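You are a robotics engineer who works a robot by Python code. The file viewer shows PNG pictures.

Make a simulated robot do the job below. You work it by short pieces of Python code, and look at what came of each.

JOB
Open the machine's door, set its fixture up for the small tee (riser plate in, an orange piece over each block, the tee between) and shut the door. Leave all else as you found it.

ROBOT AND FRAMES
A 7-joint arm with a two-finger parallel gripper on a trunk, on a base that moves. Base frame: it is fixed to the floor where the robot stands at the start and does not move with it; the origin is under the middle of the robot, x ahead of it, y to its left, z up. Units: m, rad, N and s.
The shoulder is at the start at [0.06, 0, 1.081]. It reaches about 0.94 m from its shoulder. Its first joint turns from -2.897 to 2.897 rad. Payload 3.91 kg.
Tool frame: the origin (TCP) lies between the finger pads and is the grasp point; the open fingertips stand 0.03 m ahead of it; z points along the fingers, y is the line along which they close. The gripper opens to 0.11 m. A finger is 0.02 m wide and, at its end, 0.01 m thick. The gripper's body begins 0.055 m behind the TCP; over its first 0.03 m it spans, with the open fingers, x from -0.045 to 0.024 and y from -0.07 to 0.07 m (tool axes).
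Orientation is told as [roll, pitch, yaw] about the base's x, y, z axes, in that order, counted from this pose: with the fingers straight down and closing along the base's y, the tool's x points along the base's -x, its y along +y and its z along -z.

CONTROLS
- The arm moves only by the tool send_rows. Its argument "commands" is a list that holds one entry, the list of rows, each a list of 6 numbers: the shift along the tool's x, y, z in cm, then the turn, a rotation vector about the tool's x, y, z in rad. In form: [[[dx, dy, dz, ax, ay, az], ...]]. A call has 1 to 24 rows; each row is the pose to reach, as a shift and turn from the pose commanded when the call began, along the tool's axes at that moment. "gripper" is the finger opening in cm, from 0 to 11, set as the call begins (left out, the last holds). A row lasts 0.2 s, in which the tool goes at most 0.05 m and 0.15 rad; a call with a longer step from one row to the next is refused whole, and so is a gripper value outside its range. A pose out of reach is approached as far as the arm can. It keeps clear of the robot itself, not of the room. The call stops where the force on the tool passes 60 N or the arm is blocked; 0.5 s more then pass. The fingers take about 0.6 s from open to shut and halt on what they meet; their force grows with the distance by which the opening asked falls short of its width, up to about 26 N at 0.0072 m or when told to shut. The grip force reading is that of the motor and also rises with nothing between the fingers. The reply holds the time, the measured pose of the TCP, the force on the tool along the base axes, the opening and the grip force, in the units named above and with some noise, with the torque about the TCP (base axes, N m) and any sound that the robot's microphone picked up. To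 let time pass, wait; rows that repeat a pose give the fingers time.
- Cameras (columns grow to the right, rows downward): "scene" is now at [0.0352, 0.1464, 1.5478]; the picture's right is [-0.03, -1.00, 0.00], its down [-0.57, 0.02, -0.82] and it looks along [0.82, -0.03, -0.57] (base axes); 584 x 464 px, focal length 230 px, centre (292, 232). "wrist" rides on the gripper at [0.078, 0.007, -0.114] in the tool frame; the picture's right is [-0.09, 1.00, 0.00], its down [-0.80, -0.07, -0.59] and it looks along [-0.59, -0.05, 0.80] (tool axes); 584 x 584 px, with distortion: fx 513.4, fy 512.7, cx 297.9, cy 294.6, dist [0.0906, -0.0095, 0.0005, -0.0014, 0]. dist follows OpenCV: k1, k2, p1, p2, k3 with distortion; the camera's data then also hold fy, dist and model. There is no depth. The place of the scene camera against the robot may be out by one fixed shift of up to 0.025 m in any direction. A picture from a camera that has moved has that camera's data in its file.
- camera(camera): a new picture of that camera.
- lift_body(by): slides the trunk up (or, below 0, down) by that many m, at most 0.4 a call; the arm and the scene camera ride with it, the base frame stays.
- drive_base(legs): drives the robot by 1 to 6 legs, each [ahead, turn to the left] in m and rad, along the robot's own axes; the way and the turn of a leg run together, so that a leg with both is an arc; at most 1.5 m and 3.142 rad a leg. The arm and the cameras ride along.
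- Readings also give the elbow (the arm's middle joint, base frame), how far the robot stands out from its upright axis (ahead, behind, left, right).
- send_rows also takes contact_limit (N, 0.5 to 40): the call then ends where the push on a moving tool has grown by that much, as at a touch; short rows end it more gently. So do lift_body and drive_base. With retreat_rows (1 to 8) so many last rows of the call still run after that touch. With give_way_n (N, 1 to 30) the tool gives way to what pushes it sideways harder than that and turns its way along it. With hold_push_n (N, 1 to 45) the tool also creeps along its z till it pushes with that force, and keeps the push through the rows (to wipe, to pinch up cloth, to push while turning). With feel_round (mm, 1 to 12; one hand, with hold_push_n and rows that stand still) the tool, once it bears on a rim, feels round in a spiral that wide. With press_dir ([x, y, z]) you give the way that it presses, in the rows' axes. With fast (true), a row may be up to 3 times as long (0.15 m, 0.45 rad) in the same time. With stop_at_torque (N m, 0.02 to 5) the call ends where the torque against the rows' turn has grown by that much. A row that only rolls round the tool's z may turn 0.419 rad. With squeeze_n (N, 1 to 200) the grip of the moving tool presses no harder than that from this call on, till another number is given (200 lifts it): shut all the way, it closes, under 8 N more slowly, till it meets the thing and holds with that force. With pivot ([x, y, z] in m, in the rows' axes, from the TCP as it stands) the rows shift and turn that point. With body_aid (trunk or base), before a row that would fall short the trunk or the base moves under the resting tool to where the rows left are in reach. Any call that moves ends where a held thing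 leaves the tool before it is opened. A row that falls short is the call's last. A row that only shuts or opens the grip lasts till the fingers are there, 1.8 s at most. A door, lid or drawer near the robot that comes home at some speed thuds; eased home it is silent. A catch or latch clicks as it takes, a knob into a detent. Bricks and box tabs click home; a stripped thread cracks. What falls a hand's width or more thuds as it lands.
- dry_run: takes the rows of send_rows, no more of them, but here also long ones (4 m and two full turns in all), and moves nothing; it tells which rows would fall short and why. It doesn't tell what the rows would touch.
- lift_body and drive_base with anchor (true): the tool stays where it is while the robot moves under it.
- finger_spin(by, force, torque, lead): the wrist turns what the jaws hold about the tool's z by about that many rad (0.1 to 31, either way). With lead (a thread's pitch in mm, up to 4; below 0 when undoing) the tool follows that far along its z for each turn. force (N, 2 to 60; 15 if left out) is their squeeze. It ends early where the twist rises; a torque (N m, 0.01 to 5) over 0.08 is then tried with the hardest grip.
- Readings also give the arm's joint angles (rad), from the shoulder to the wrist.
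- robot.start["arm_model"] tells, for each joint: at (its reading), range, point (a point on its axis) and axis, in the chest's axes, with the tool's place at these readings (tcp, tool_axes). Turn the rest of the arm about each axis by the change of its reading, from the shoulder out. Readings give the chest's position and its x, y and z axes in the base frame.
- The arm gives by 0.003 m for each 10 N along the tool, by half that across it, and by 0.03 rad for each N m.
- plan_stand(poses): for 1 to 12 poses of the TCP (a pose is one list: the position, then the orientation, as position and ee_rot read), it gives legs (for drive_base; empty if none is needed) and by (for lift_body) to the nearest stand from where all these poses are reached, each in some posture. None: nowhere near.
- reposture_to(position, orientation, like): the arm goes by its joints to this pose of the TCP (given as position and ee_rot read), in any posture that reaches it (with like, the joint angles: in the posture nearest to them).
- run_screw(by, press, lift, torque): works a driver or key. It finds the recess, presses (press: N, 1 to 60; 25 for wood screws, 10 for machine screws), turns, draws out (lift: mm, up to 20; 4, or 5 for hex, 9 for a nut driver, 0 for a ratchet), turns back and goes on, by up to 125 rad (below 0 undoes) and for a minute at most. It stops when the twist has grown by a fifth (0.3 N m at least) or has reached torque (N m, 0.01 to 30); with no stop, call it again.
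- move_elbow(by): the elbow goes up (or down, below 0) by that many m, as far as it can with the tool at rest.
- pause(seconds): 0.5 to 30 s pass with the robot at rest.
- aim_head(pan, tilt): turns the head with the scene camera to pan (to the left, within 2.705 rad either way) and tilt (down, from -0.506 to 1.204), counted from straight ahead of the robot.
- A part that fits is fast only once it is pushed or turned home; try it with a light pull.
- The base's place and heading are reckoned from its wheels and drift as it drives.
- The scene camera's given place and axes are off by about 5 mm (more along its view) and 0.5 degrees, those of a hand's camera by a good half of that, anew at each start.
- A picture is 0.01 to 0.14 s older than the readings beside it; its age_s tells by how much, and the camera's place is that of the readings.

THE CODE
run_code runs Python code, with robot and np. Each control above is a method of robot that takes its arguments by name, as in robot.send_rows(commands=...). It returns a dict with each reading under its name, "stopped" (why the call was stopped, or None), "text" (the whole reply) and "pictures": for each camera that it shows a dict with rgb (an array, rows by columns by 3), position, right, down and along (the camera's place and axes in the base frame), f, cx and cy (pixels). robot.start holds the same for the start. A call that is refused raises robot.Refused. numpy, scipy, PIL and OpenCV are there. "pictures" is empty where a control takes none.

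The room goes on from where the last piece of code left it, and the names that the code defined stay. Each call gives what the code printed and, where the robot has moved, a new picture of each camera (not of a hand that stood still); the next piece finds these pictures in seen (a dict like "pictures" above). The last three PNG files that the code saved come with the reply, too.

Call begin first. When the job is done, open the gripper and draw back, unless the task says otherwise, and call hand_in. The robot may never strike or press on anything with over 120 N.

Request:
begin()

```text
The code runs in /workdir/runs/start0.
clock: 0.0
position: [0.3043, -0.1864, 1.0882]
ee_rot: [-0.001, -0.001, 0.001]
contact_force: [0.5, 0.1, 0.6]
ft_torque: [-0.01, 0.01, -0.02]
grip_width: 0.1099
gripper_force: 0.1
joint angles: [0.412, -0.096, -0.223, 2.285, -0.026, 0.949, -0.62]
elbow: [0.056, -0.0068, 1.4653]
trunk travel left (down, up): [-0.526, 0.084]
robot x, y, heading: [-0.0011, 0.0009, -0.001]
stands out: [0.364, 0.25, 0.258, 0.258]
chest position: [-0.0003, 0.0002, 1.0844]
chest axes: [[1.0, 0.0, 0.0], [0.0, 1.0, 0.0], [0.0, 0.0, 1.0]]
head pan, tilt: [-0.033, 0.602]
at 0 s; pictures: scene, wrist
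```

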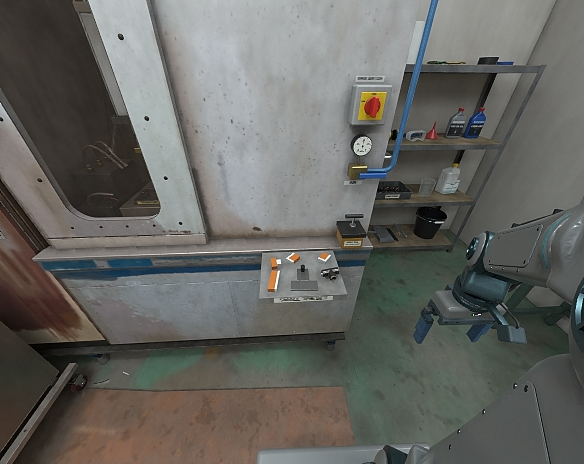

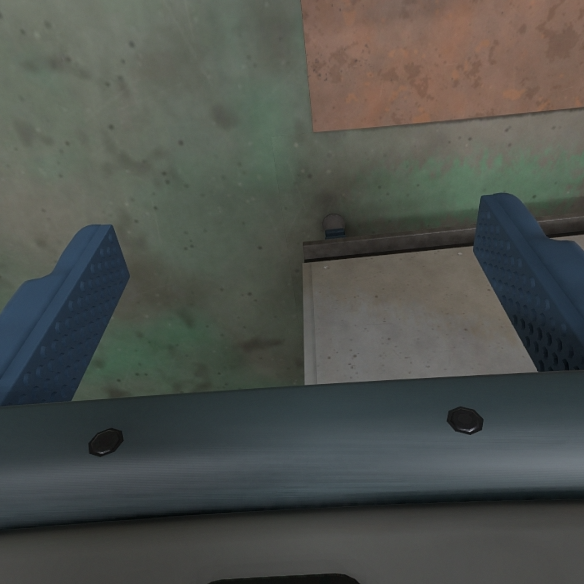

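```python
import numpy as np, cv2
from PIL import Image
print(robot.start.keys())
print(robot.start['arm_model'])
def save(p,name,crop=None,s=2):
    im=Image.fromarray(np.asarray(p['rgb']).astype(np.uint8))
    if crop: im=im.crop(crop)
    im=im.resize((int(im.width*s),int(im.height*s)),Image.LANCZOS)
    im.save(name)
p0=robot.start['pictures']['scene']
print({k:v for k,v in p0.items() if k!='rgb'})
save(p0,'a.png',(240,190,390,320),6)
r=robot.aim_head(pan=0.6,tilt=0.35)
print(r['text'])
p1=robot.camera(camera='scene')['pictures']['scene']
save(p1,'b.png',None,2)
```

```text
dict_keys(['stopped', 'text', 'clock', 'position', 'ee_rot', 'contact_force', 'ft_torque', 'grip_width', 'gripper_force', 'joint angles', 'elbow', 'trunk travel left (down, up)', 'robot x, y, heading', 'stands out', 'chest position', 'chest axes', 'head pan, tilt', 'pictures', 'arm_model'])
{'at': [0.41207, -0.09599, -0.22358, 2.28533, -0.02635, 0.95033, -0.61924], 'range': [[-2.86234, 2.86234], [-1.46608, 2.05949], [-2.56563, 2.56563], [0.03491, 2.56563], [-2.86234, 2.86234], [-2.00713, 2.00713], [-3.00197, 3.00197]], 'point': [[0.06, 0.0, -0.1629], [0.06, 0.0, -0.0029], [0.05, 0.0043, 0.1105], [0.0569, -0.0078, 0.3788], [0.1484, -0.0743, 0.3444], [0.306, -0.1867, 0.206], [0.306, -0.1867, 0.136]], 'axis': [[0.0, 0.0, -1.0], [0.4006, 0.9163, 0.0], [-0.0879, 0.0384, 0.9954], [0.5928, 0.805, 0.0213], [0.6623, -0.4723, -0.5816], [0.5805, 0.8142, -0.0002], [-0.0002, -0.0001, -1.0]], 'slides': [False, False, False, False, False, False, False], 'tcp': [0.3059, -0.1867, 0.001], 'tool_axes': [[-1.0, 0.0001, 0.0002], [0.0001, 1.0, -0.0001], [-0.0002, -0.0001, -1.0]]}
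{'position': array([0.0352, 0.1464, 1.5478]), 'right': array([-0.0328, -0.9995,  0.    ]), 'down': array([-0.5664,  0.0186, -0.8239]), 'along': array([ 0.8235, -0.027 , -0.5667]), 'f': 229.6, 'cx': 292.0, 'cy': 232.0, 'age_s': 0.119}
clock: 1.4
position: [0.3054, -0.1868, 1.0907]
ee_rot: [-0.001, -0.001, 0.001]
contact_force: [-0.8, -0.4, -0.1]
ft_torque: [0.02, -0.06, 0.03]
grip_width: 0.1099
gripper_force: 0.2
joint angles: [0.412, -0.099, -0.223, 2.281, -0.028, 0.956, -0.618]
elbow: [0.058, -0.0064, 1.4635]
trunk travel left (down, up): [-0.526, 0.084]
robot x, y, heading: [-0.0011, 0.0009, -0.001]
stands out: [0.364, 0.25, 0.28, 0.258]
chest position: [-0.0003, 0.0002, 1.0844]
chest axes: [[1.0, 0.0, 0.0], [0.0, 1.0, 0.0], [0.0, 0.0, 1.0]]
head pan, tilt: [0.6, 0.349]
at 1 s; pictures: scene, wrist, a.png, b.png
```

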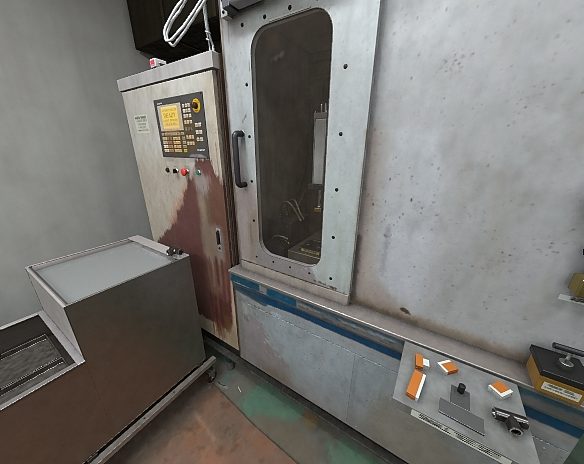

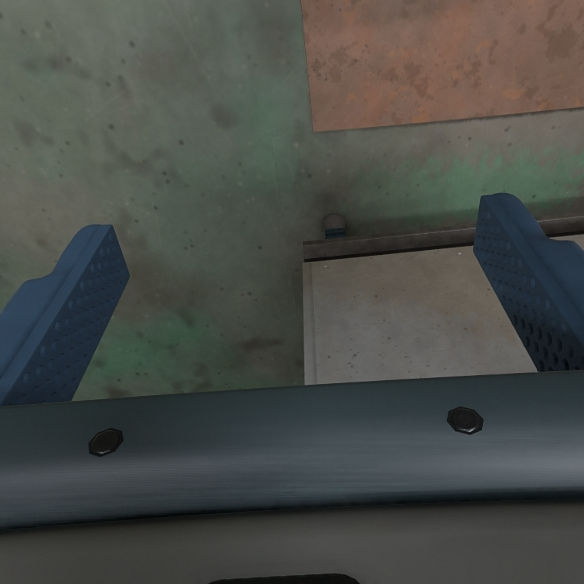

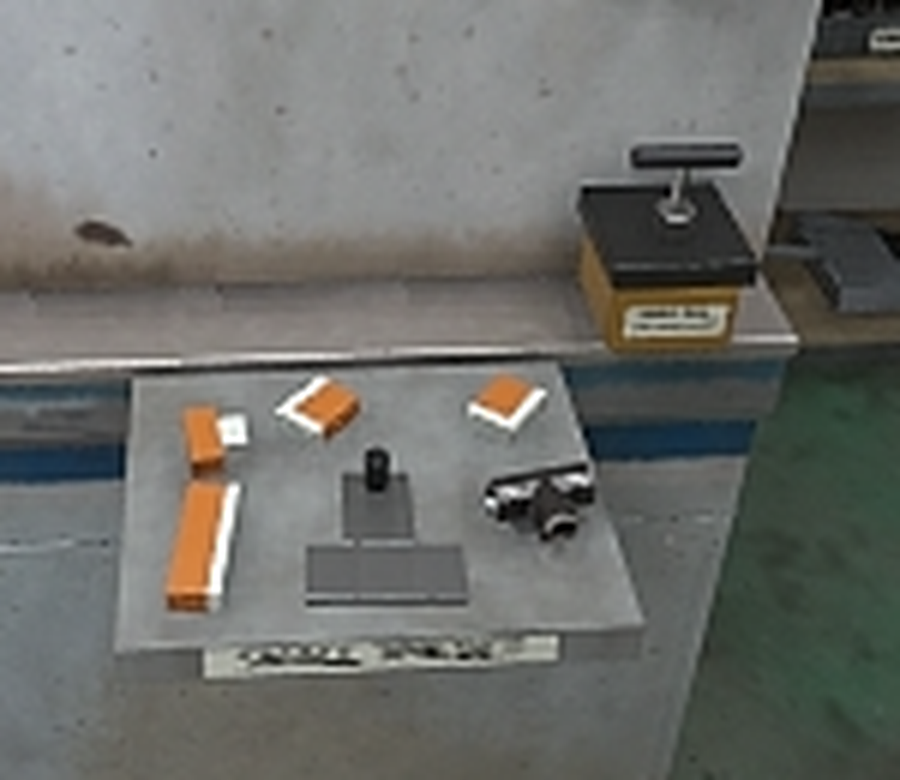

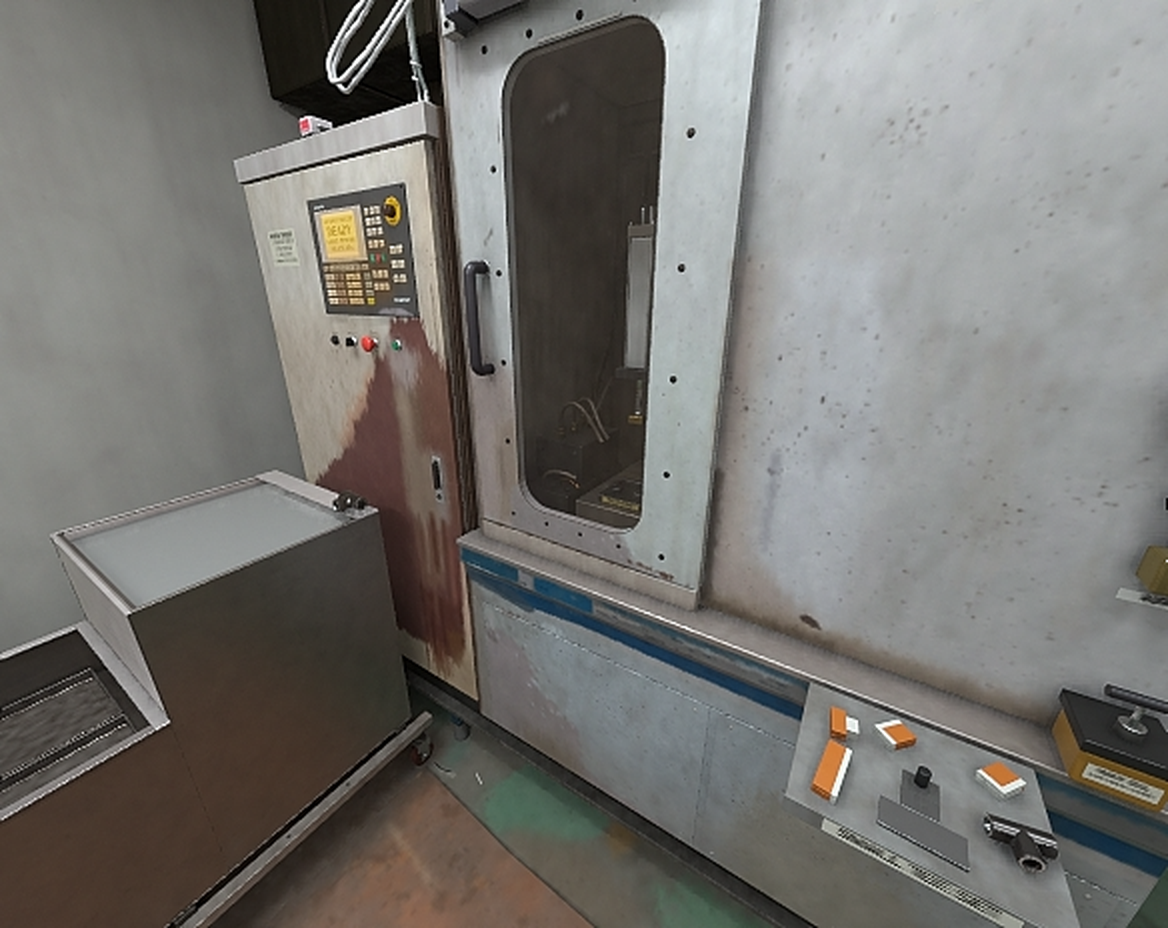

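```python
def cam(c='scene'):
    return robot.camera(camera=c)['pictures'][c]
def meta(p): return {k:(np.round(v,4) if k!='rgb' and not isinstance(v,str) else v) for k,v in p.items() if k!='rgb'}
print(meta(p1))
robot.aim_head(pan=0.5,tilt=-0.1); p2=cam(); save(p2,'a.png',None,2); print(meta(p2))
robot.aim_head(pan=1.4,tilt=0.7); p3=cam(); save(p3,'b.png',None,1.5); print(meta(p3))
robot.aim_head(pan=2.6,tilt=0.6); p4=cam(); save(p4,'c.png',None,1.5); print(meta(p4))
robot.aim_head(pan=0.6,tilt=0.8); p5=cam(); print(meta(p5))
```

```text
{'position': array([0.0224, 0.2179, 1.5772]), 'right': array([ 0.5655, -0.8248,  0.    ]), 'down': array([-0.2826, -0.1938, -0.9395]), 'along': array([ 0.7749,  0.5312, -0.3426]), 'f': np.float64(229.6), 'cx': np.float64(292.0), 'cy': np.float64(232.0), 'age_s': np.float64(0.11)}
{'position': array([0.0248, 0.2054, 1.6309]), 'right': array([ 0.479 , -0.8778,  0.    ]), 'down': array([ 0.0867,  0.0473, -0.9951]), 'along': array([0.8735, 0.4767, 0.0987]), 'f': np.float64(229.6), 'cx': np.float64(292.0), 'cy': np.float64(232.0), 'age_s': np.float64(0.114)}
{'position': array([-0.0582,  0.2554,  1.5373]), 'right': array([ 0.9852, -0.1714,  0.    ]), 'down': array([-0.1101, -0.6332, -0.7661]), 'along': array([ 0.1313,  0.7548, -0.6427]), 'f': np.float64(229.6), 'cx': np.float64(292.0), 'cy': np.float64(232.0), 'age_s': np.float64(0.119)}
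{'position': array([-0.1725,  0.2078,  1.5481]), 'right': array([0.5152, 0.8571, 0.    ]), 'down': array([ 0.4834, -0.2906, -0.8257]), 'along': array([-0.7077,  0.4254, -0.5641]), 'f': np.float64(229.6), 'cx': np.float64(292.0), 'cy': np.float64(232.0), 'age_s': np.float64(0.124)}
{'position': array([0.0064, 0.207 , 1.5268]), 'right': array([ 0.5659, -0.8245,  0.    ]), 'down': array([-0.5908, -0.4056, -0.6975]), 'along': array([ 0.575 ,  0.3947, -0.7166]), 'f': np.float64(229.6), 'cx': np.float64(292.0), 'cy': np.float64(232.0), 'age_s': np.float64(0.128)}
at 8 s; pictures: scene, wrist, a.png, b.png, c.png
```

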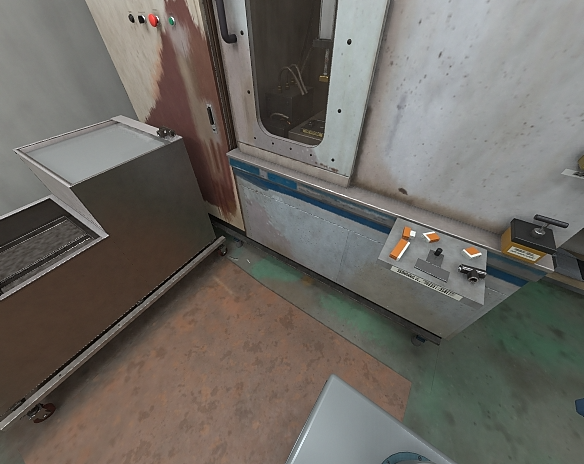

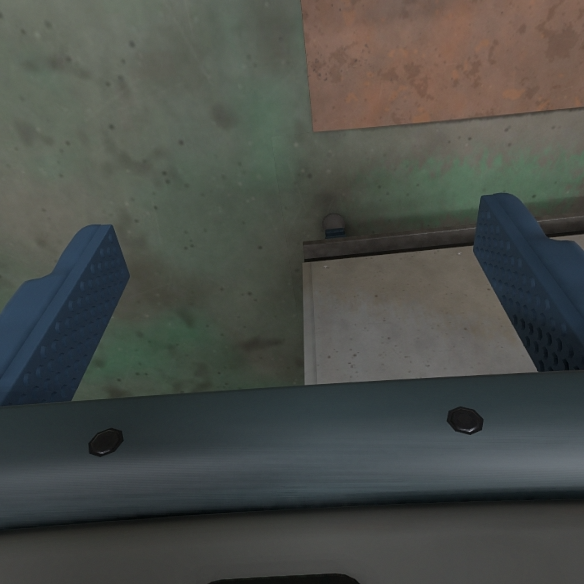

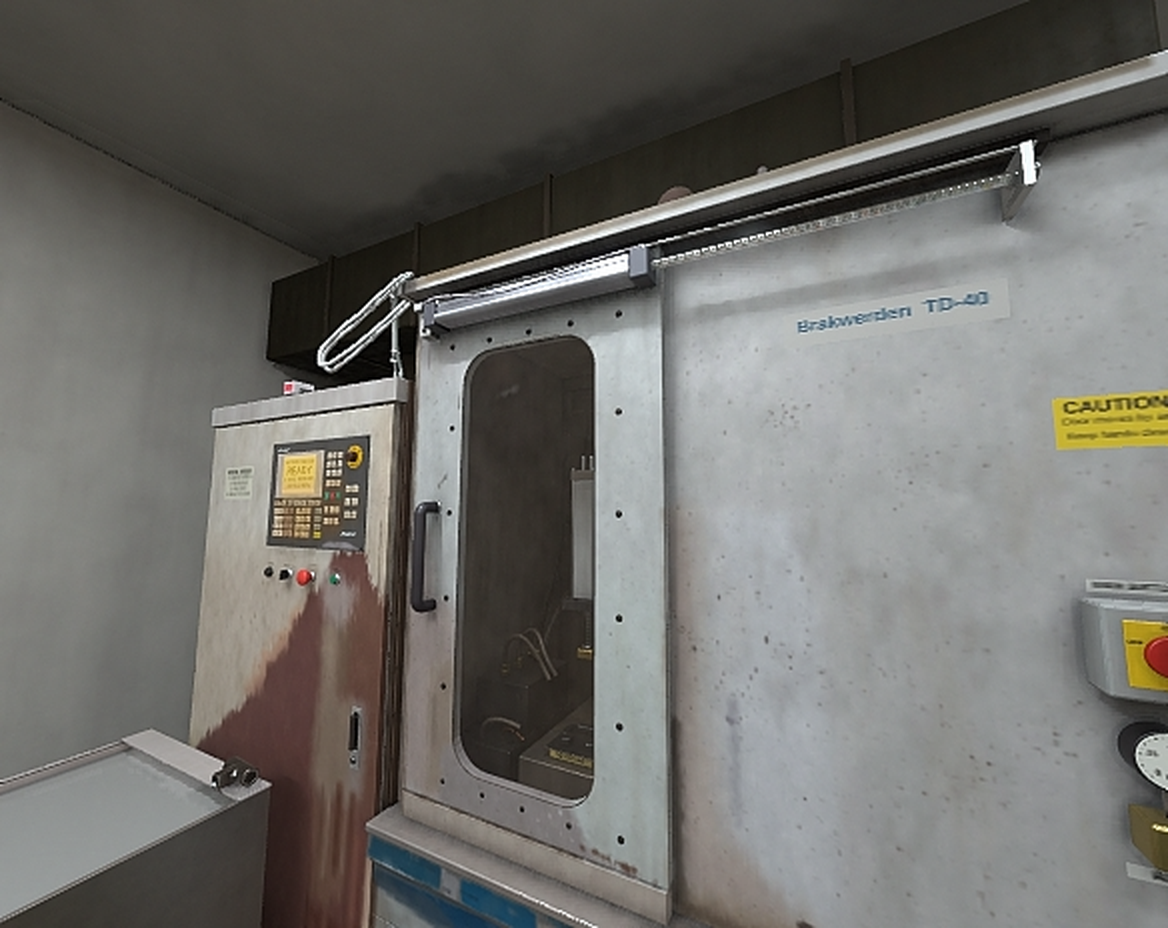

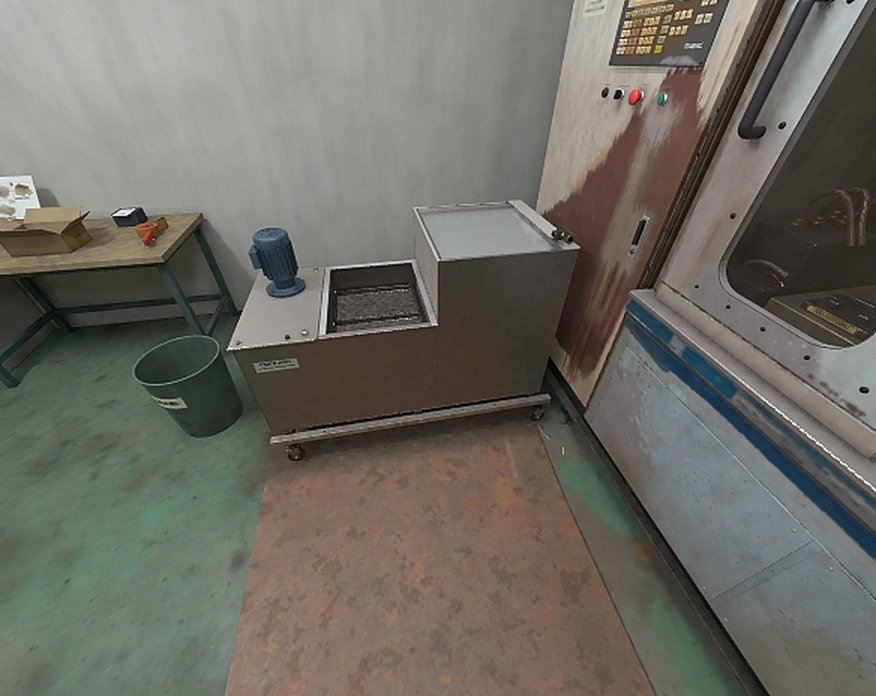

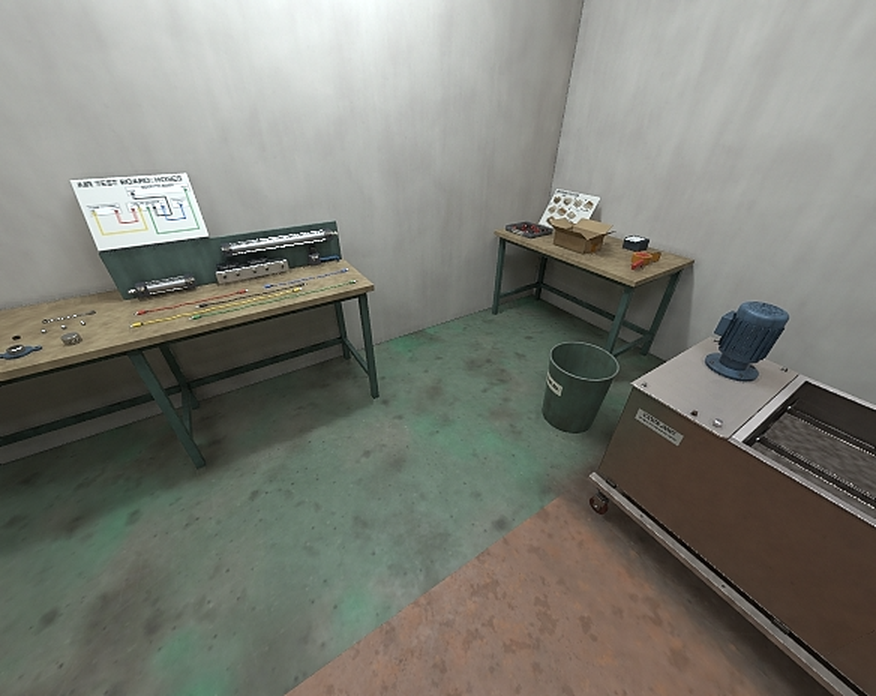

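```python
def ray(p,u,v):
    if 'dist' in p and p.get('dist') is not None:
        K=np.array([[p['f'],0,p['cx']],[0,p.get('fy',p['f']),p['cy']],[0,0,1.]])
        x,y=cv2.undistortPoints(np.array([[[u,v]]],float),K,np.array(p['dist'],float))[0,0]
    else:
        x,y=(u-p['cx'])/p['f'],(v-p['cy'])/p['f']
    d=np.array(p['along'])+x*np.array(p['right'])+y*np.array(p['down'])
    return np.array(p['position']),d/np.linalg.norm(d)
def hit(p,u,v,val,ax=2):
    o,d=ray(p,u,v); return o+d*(val-o[ax])/d[ax]
def tri(*obs):
    A=np.zeros((3,3));b=np.zeros(3);rs=[]
    for p,u,v in obs:
        o,d=ray(p,u,v);M=np.eye(3)-np.outer(d,d);A+=M;b+=M@o;rs.append((o,M))
    X=np.linalg.solve(A,b)
    return X,[round(float(np.linalg.norm(M@(X-o))),4) for o,M in rs]
def proj(p,X):
    d=np.array(X,float)-np.array(p['position'])
    c=np.array([d@np.array(p['right']),d@np.array(p['down']),d@np.array(p['along'])])
    if 'dist' in p and p.get('dist') is not None:
        K=np.array([[p['f'],0,p['cx']],[0,p.get('fy',p['f']),p['cy']],[0,0,1.]])
        return cv2.projectPoints(c.reshape(1,3),np.zeros(3),np.zeros(3),K,np.array(p['dist'],float))[0][0,0]
    return np.array([p['cx']+p['f']*c[0]/c[2],p['cy']+p['f']*c[1]/c[2]])
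np.set_printoptions(precision=4,suppress=True,linewidth=150)
print('mat corner',hit(p0,344,387,0), 'foot',hit(p0,330,347,0),hit(p0,103,360,0))
print('tank wheel',hit(p3,295/1.5,460/1.5,0),hit(p3,538/1.5,420/1.5,0))
print('mat',hit(p3,263/1.5,482/1.5,0),hit(p3,538/1.5,432/1.5,0))
robot.aim_head(pan=-0.1,tilt=0.1); p6=cam(); save(p6,'a.png',None,2)
save(p2,'b.png',(90,200,230,320),7)
print(meta(seen['wrist']))
```

```text
mat corner [ 0.633  -0.1855  0.    ] foot [ 0.8797 -0.143   0.    ] [0.8419 1.3625 0.    ]
tank wheel [-0.5987  1.3242  0.    ] [0.6969 1.3519 0.    ]
mat [-0.7317  1.2285  0.    ] [0.6655 1.2757 0.    ]
{'position': array([ 0.2282, -0.1815,  1.2034]), 'right': array([ 0.0887,  0.996 , -0.0017]), 'down': array([ 0.8023, -0.0704,  0.5927]), 'along': array([ 0.5902, -0.0539, -0.8055]), 'f': np.float64(513.4), 'cx': np.float64(297.9), 'cy': np.float64(294.6), 'fy': np.float64(512.7), 'dist': array([ 0.0906, -0.0095,  0.0005, -0.0014,  0.    ]), 'model': 'radial', 'age_s': np.float64(0.109)}
at 10 s; pictures: scene, wrist, a.png, b.png
```

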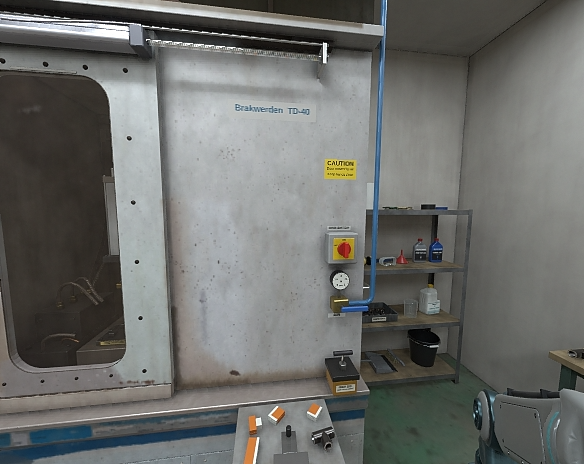

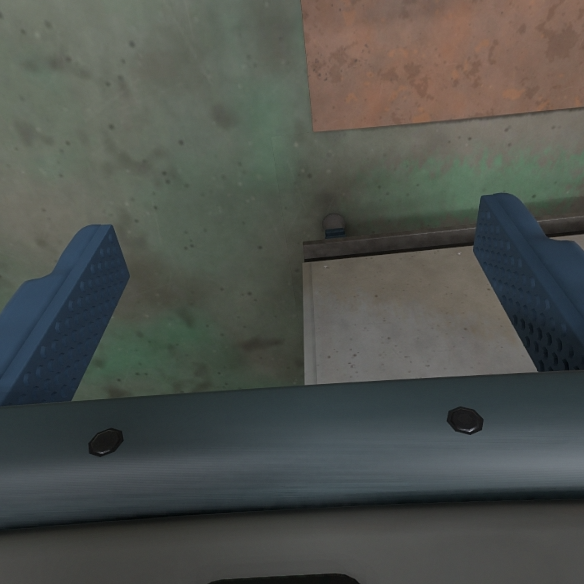

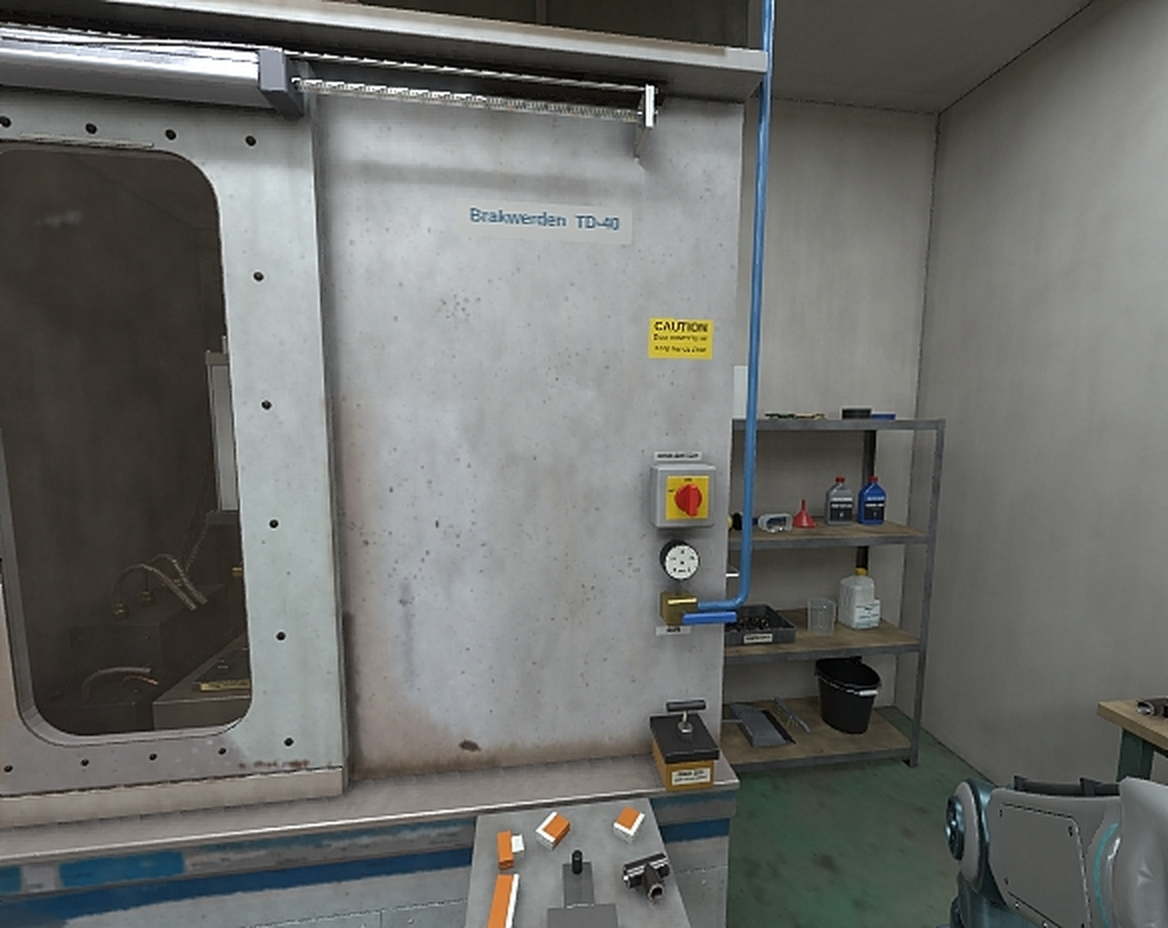

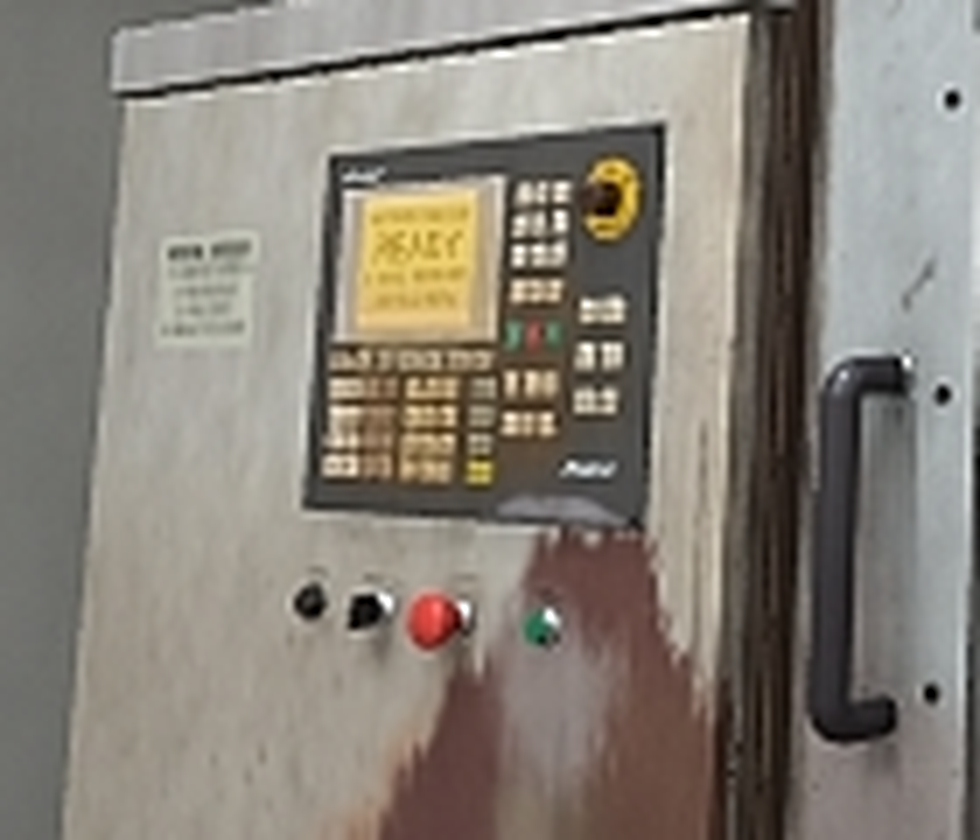

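```python
from scipy.spatial.transform import Rotation as Rot
R0=np.diag([-1.,1,-1])
def RPY(r,p,y): return Rot.from_euler('xyz',[r,p,y]).as_matrix()@R0
def toRPY(R): return Rot.from_matrix(R@R0.T).as_euler('xyz')
S={}
def upd(r):
    S['r']=r
    if 'position' in r:
        S['p']=np.array(r['position'],float); S['R']=RPY(*r['ee_rot'])
    return r
def st(r=None):
    r=r or S['r']
    print('t',r['clock'],'p',np.round(r['position'],4),'rpy',np.round(r['ee_rot'],3),'F',r['contact_force'],'T',r['ft_torque'],'w',r['grip_width'],'gf',r['gripper_force'],'stop',r['stopped'])
    known=('clock','position','ee_rot','contact_force','ft_torque','grip_width','gripper_force','joint angles','elbow','trunk travel','robot x','stands out','chest ','head pan')
    for l in r['text'].split('\n'):
        if l.strip() and not l.startswith(known): print('  >>',l)
def full(): 
    r=S['r']; print('q',r['joint angles'],'elbow',r['elbow'],'base',r['robot x, y, heading'],'trunk',r['trunk travel left (down, up)'],'chest',r['chest position'],'out',r['stands out'])
def now():
    return upd(robot.pause(seconds=0.5))
def mkrows(p1,R1,step=0.04,astep=0.12,p0=None,Ra=None):
    p0=S['p'] if p0 is None else p0; Ra=S['R'] if Ra is None else Ra
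    d=Ra.T@(np.array(p1,float)-p0); rv=Rot.from_matrix(Ra.T@R1).as_rotvec()
    n=int(max(1,np.ceil(np.linalg.norm(d)/step),np.ceil(np.linalg.norm(rv)/astep)))
    return [list(map(float,np.r_[d*100*k/n,rv*k/n])) for k in range(1,n+1)]
def go(p1=None,R1=None,step=0.04,astep=0.12,quiet=False,fix=0,**kw):
    p1=S['p'].copy() if p1 is None else np.array(p1,float); R1=S['R'].copy() if R1 is None else R1
    for it in range(12):
        rows=mkrows(p1,R1,step,astep); last=len(rows)<=24
        r=upd(robot.send_rows(commands=[rows[:24]],**kw))
        if r['stopped'] or last: break
    for k in range(fix):
        if r['stopped']: break
        r=upd(robot.send_rows(commands=[mkrows(p1,R1,step,astep)],**kw))
    if not quiet: st(r)
    return r
def dry(p1,R1):
    rows=mkrows(p1,R1,0.04,0.12)
    if len(rows)>24:
        idx=np.linspace(0,len(rows)-1,24).round().astype(int); rows=[rows[i] for i in idx]
    r=robot.dry_run(commands=[rows]); print(r['text']); return r
now(); st(); full()
print(tri((p0,304,270),(p5,439,252),(p1,461,387),(p6,288,431)))
dry([0.50,0.05,1.15],RPY(0,0,0))
```

```text
t 10.4 p [ 0.3054 -0.1868  1.0907] rpy [-0.001 -0.001  0.001] F [0.7, -0.2, -0.1] T [0.0, 0.0, -0.02] w 0.1099 gf 0.0 stop None
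  >> mean force: [0.21, 0.05, -0.36]
q [0.412, -0.099, -0.223, 2.281, -0.028, 0.956, -0.618] elbow [0.058, -0.0064, 1.4635] base [-0.0011, 0.0009, -0.001] trunk [-0.526, 0.084] chest [-0.0003, 0.0001, 1.0844] out [0.364, 0.25, 0.258, 0.258]
(array([0.6417, 0.0875, 0.9683]), [0.0061, 0.0016, 0.0036, 0.0037])
every row is in reach
at 10 s; pictures: scene, wrist
```

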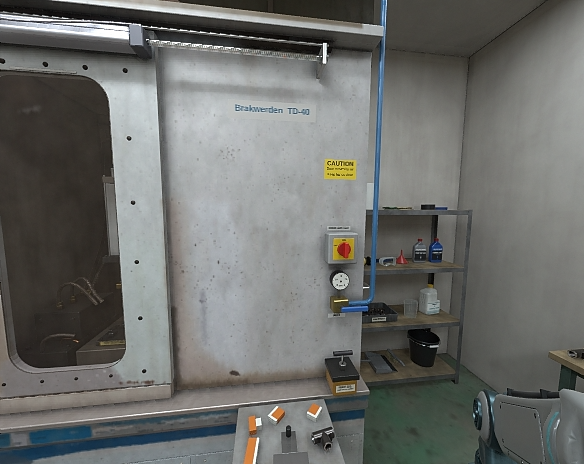

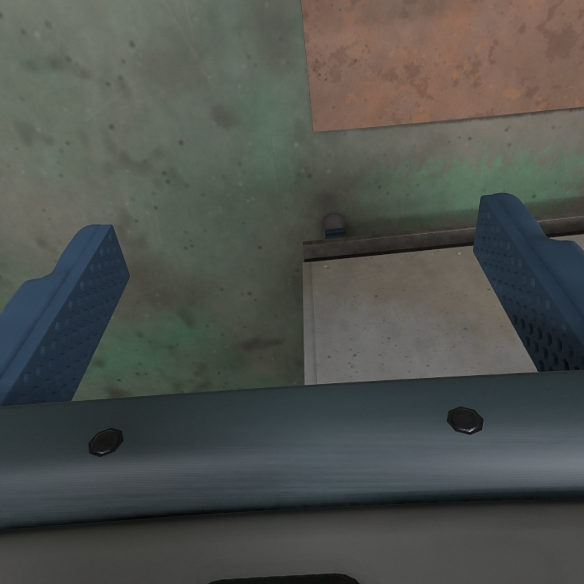

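```python
robot.aim_head(pan=-0.1,tilt=0.7)
go([0.58,0.06,1.16],RPY(0,0,0)); full()
w1=cam('wrist'); s1=cam()
def savew(p,name,crop=None,s=2):
    im=Image.fromarray(np.asarray(p['rgb']).astype(np.uint8))
    if crop: im=im.crop(crop)
    im=im.resize((int(im.width*s),int(im.height*s)),Image.LANCZOS).rotate(180); im.save(name)
save(w1,'a.png',None,2)
```

```text
t 14.9 p [0.5807 0.0574 1.1588] rpy [-0.001 -0.001  0.001] F [-0.1, 0.5, -0.5] T [0.0, 0.02, 0.03] w 0.1099 gf 0.1 stop None
  >> joints allow a turn about the tool's z of: [3.665, -3.84]
q [-0.023, 0.386, 0.122, 1.464, -0.047, 1.295, 0.148] elbow [0.2377, 0.0093, 1.417] base [-0.0011, 0.0009, -0.001] trunk [-0.526, 0.084] chest [-0.0001, 0.0002, 1.0844] out [0.626, 0.25, 0.258, 0.258]
at 15 s; pictures: scene, wrist, a.png
```

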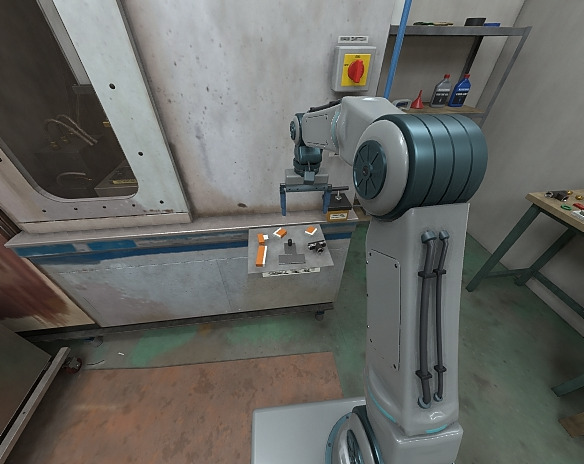

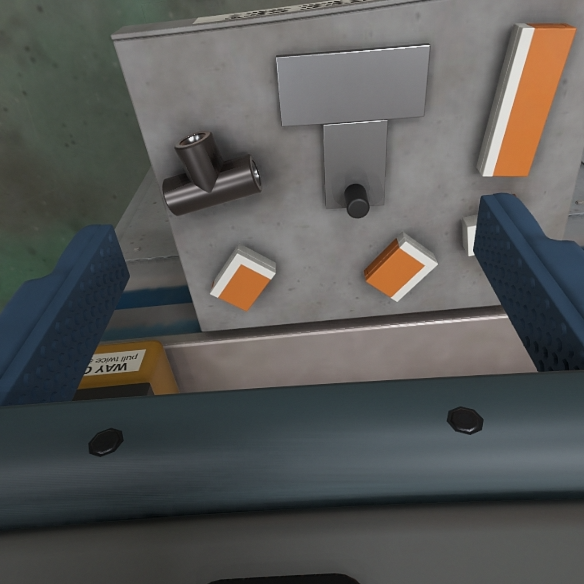

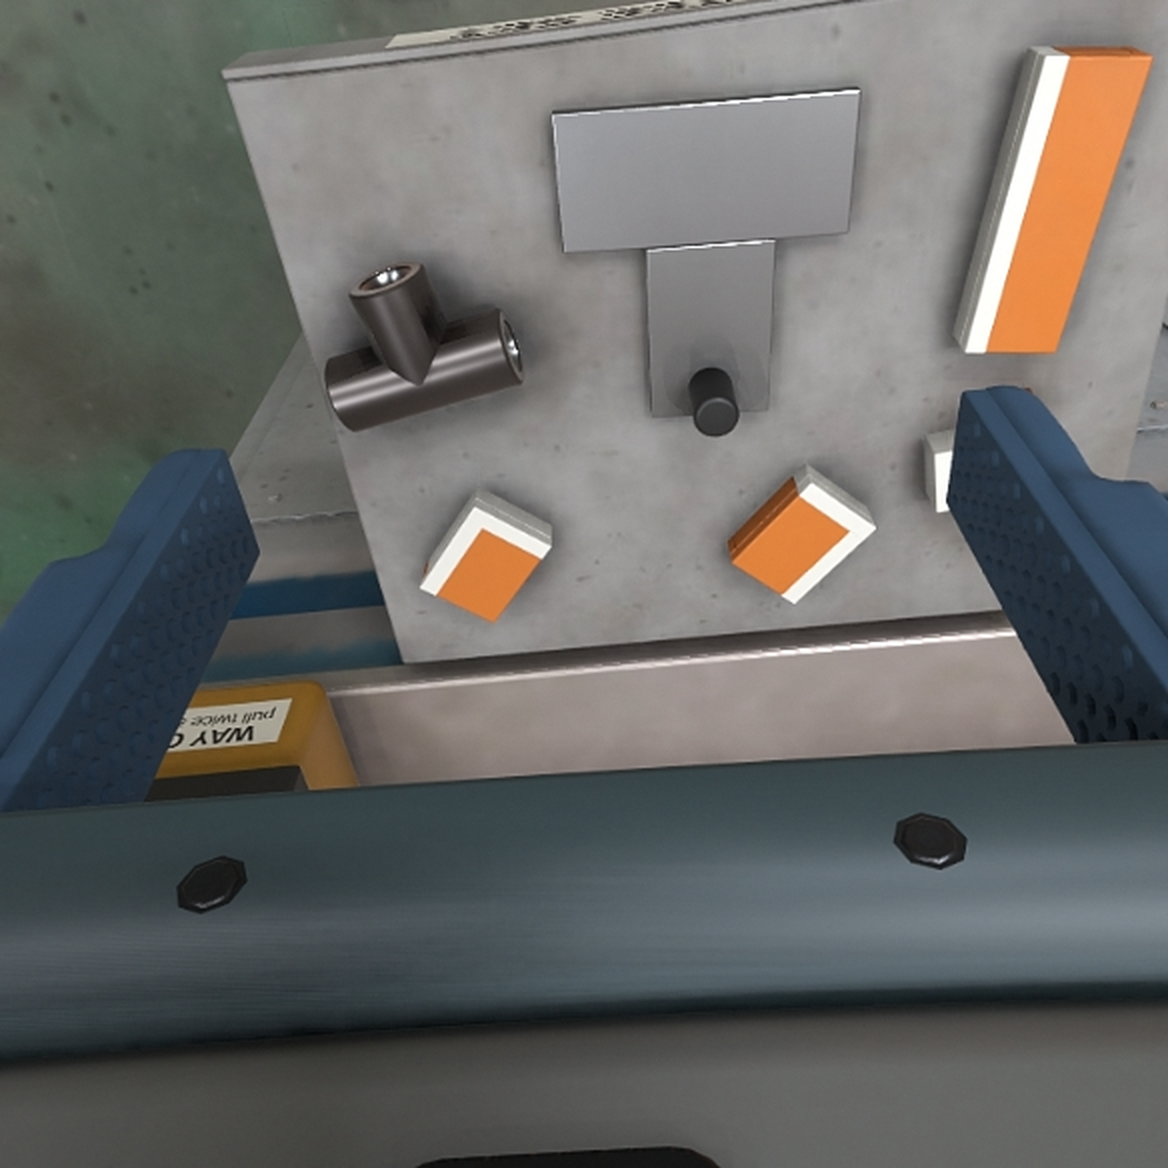

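```python
go([0.58,0.18,1.16],RPY(0,0,0)); w2=cam('wrist'); save(w2,'a.png',None,2)
go([0.42,0.10,1.05],RPY(0,-0.1,0)); w3=cam('wrist'); savew(w3,'b.png',None,2)
```

```text
t 16.2 p [0.5816 0.1801 1.155 ] rpy [-0.002  0.001  0.001] F [0.4, 0.6, 0.0] T [0.01, -0.01, -0.03] w 0.1099 gf 0.0 stop None
  >> joints allow a turn about the tool's z of: [2.793, -4.014]
t 17.9 p [0.4187 0.1033 1.0522] rpy [ 0.003 -0.098 -0.007] F [0.0, 0.3, 0.3] T [-0.05, 0.02, -0.05] w 0.1099 gf 0.0 stop None
  >> joints allow a turn about the tool's z of: [2.618, -3.316]
at 18 s; pictures: scene, wrist, a.png, b.png
```

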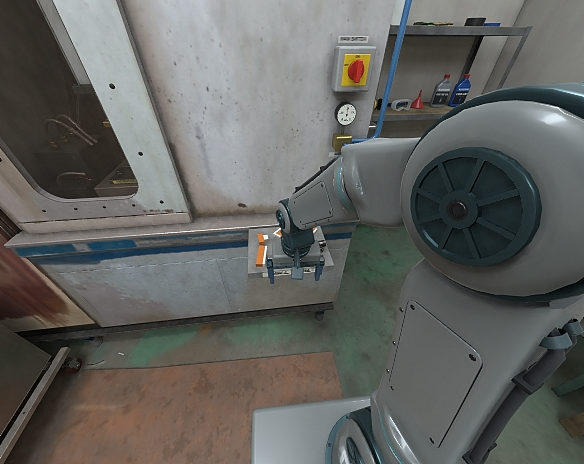

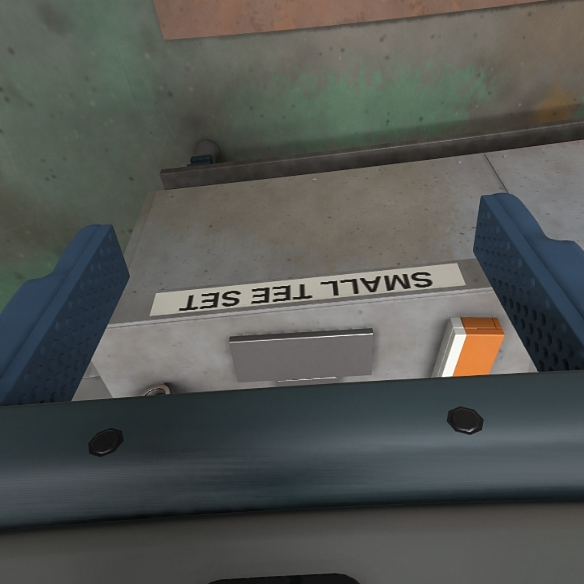

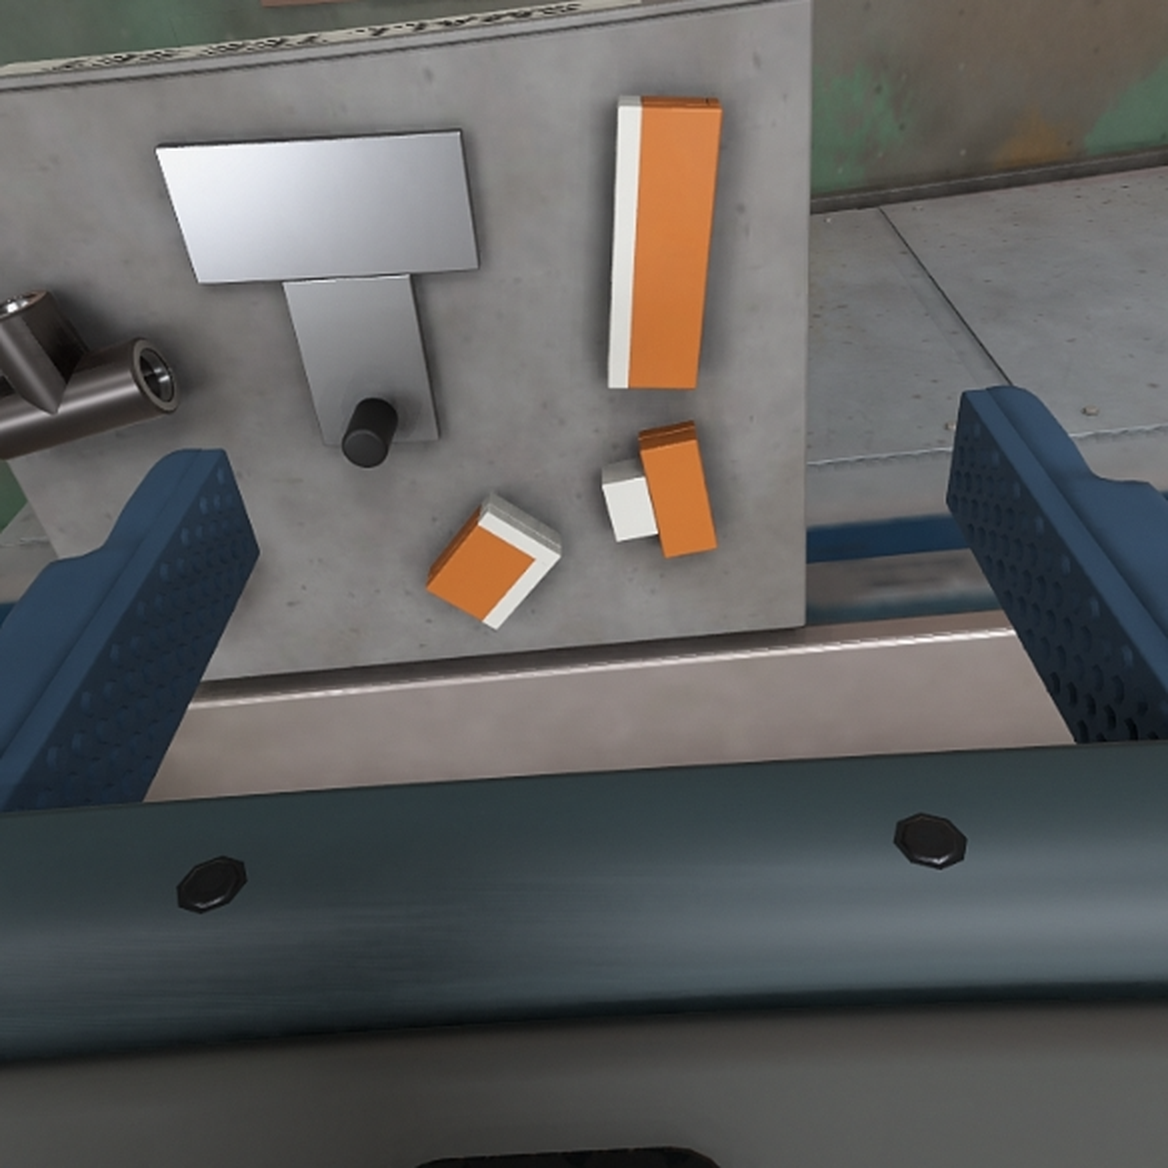

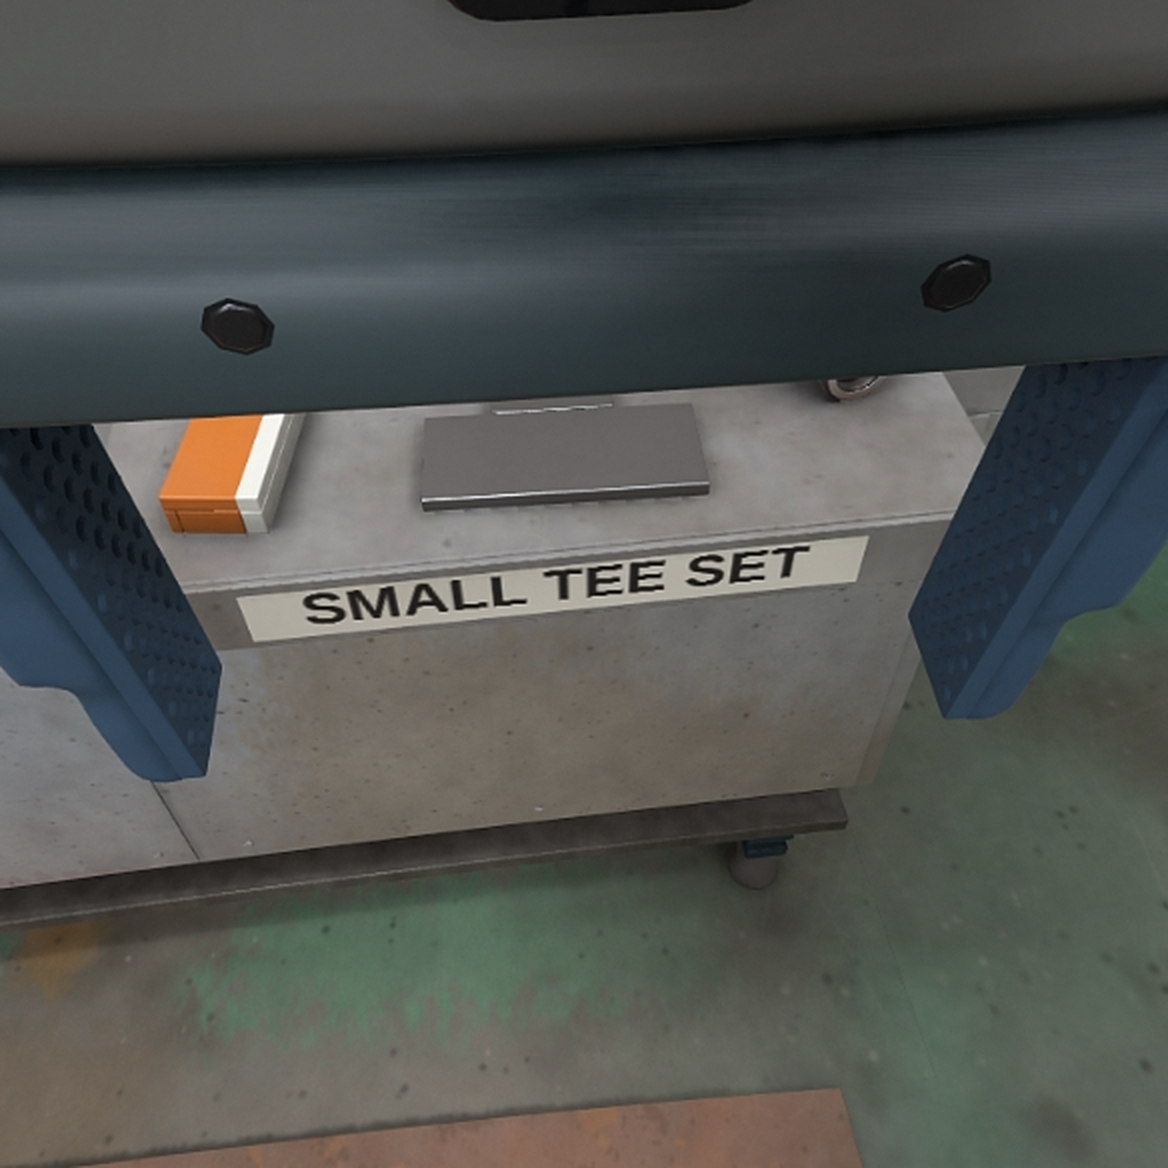

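```python
def T2(pa,a,pb,b,s=2,name=''):
    X,e=tri((pa,a[0]/s-0.25,a[1]/s-0.25),(pb,b[0]/s-0.25,b[1]/s-0.25)); print(name,X,e); return X
for n,a,b in [('plate c1',(553,114),(157,149)),('plate c2',(860,91),(461,131)),('plate c3',(849,232),(478,268)),('plate c4',(565,252),(199,283)),
 ('stem1',(652,416),(325,445)),('stem2',(769,410),(439,438)),('knob',(716,414),(365,447)),
 ('long1',(1044,55),(618,106)),('long2',(1151,56),(721,107)),('long3',(1056,351),(696,387)),('long4',(965,352),(608,387)),
 ('cL1',(876,526),(560,557)),('cL2',(793,603),(496,629)),('cL3',(732,566),(427,589)),('cL4',(807,478),(489,510))]:
    T2(w1,a,w2,b,name=n)
```

```text
plate c1 [0.5751 0.0453 0.93  ] [0.0004, 0.0004]
plate c2 [0.5773 0.1376 0.9286] [0.0009, 0.0009]
plate c3 [0.6173 0.1365 0.9324] [0.0007, 0.0007]
plate c4 [0.6157 0.0446 0.9314] [0.0006, 0.0006]
stem1 [0.6779 0.0699 0.9306] [0.0005, 0.0005]
stem2 [0.6782 0.1122 0.9318] [0.0009, 0.0009]
knob [0.6675 0.0913 0.9537] [0.0003, 0.0003]
long1 [0.5718 0.1858 0.9395] [0.0005, 0.0005]
long2 [0.5754 0.2158 0.9383] [0.0008, 0.0008]
long3 [0.6615 0.206  0.9403] [0.0005, 0.0005]
long4 [0.6583 0.1758 0.9414] [0.0005, 0.0005]
cL1 [0.7262 0.1517 0.9425] [0.0001, 0.0001]
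cL2 [0.7607 0.1217 0.9413] [0.0004, 0.0004]
cL3 [0.7393 0.0975 0.9412] [0.0012, 0.0012]
cL4 [0.7071 0.1264 0.9352] [0.0001, 0.0001]
at 18 s; pictures: none, as the robot has not moved
```

```python
print('ledge edge', hit(w1,340,330,0.935), hit(w2,402,314,0.926))
for x in (0.80,0.85,0.90):
    print(x,'handle',hit(p1,236,132,x,0),hit(p1,239,186,x,0),'door R bottom',hit(p1,349,304,x,0),'door L bottom',hit(p1,241,268,x,0))
    print('   btn',hit(p1,167,170,x,0),hit(p1,198,172,x,0))
print(tri((p1,198.5,172),(p2,167.5,289.5),(p3,662/1.5,100/1.5),(p5,172,21)))
print('tank corner',tri((p1,189,255),(p3,580/1.5,246/1.5),(p5,183,138)))
go([0.33,0.0,1.15],RPY(0,0,0)); full()
```

```text
ledge edge [0.7932 0.0758 0.935 ] [0.7832 0.2493 0.926 ]
0.8 handle [0.8    1.0535 1.6453] [0.8    1.0614 1.406 ] door R bottom [0.8    0.4678 0.9778] door L bottom [0.8    1.0971 0.9475]
   btn [0.8    1.6957 1.45  ] [0.8    1.3763 1.4549]
0.85 handle [0.85   1.1073 1.6497] [0.85   1.1157 1.3949] door R bottom [0.85   0.4839 0.9393] door L bottom [0.85   1.1536 0.907 ]
   btn [0.85   1.7907 1.4418] [0.85   1.4508 1.447 ]
0.9 handle [0.9    1.161  1.6541] [0.9    1.1699 1.3839] door R bottom [0.9    0.4999 0.9007] door L bottom [0.9    1.2102 0.8665]
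   btn [0.9    1.8857 1.4336] [0.9    1.5253 1.4392]
(array([0.7649, 1.3197, 1.4558]), [0.0048, 0.005, 0.0066, 0.0042])
tank corner (array([0.6737, 1.3745, 1.002 ]), [0.0044, 0.0013, 0.0049])
t 19.4 p [ 0.3301 -0.0004  1.1503] rpy [ 0.001 -0.002  0.003] F [0.0, 0.2, 0.5] T [0.01, -0.04, -0.01] w 0.1099 gf 0.0 stop None
  >> joints allow a turn about the tool's z of: [4.363, -4.363]
q [-0.024, -0.276, -0.024, 2.257, -0.005, 1.157, -0.002] elbow [-0.0073, -0.0016, 1.4575] base [-0.0011, 0.0009, -0.001] trunk [-0.526, 0.084] chest [0.0001, 0.0003, 1.0844] out [0.375, 0.25, 0.258, 0.258]
at 19 s; pictures: scene, wrist
```

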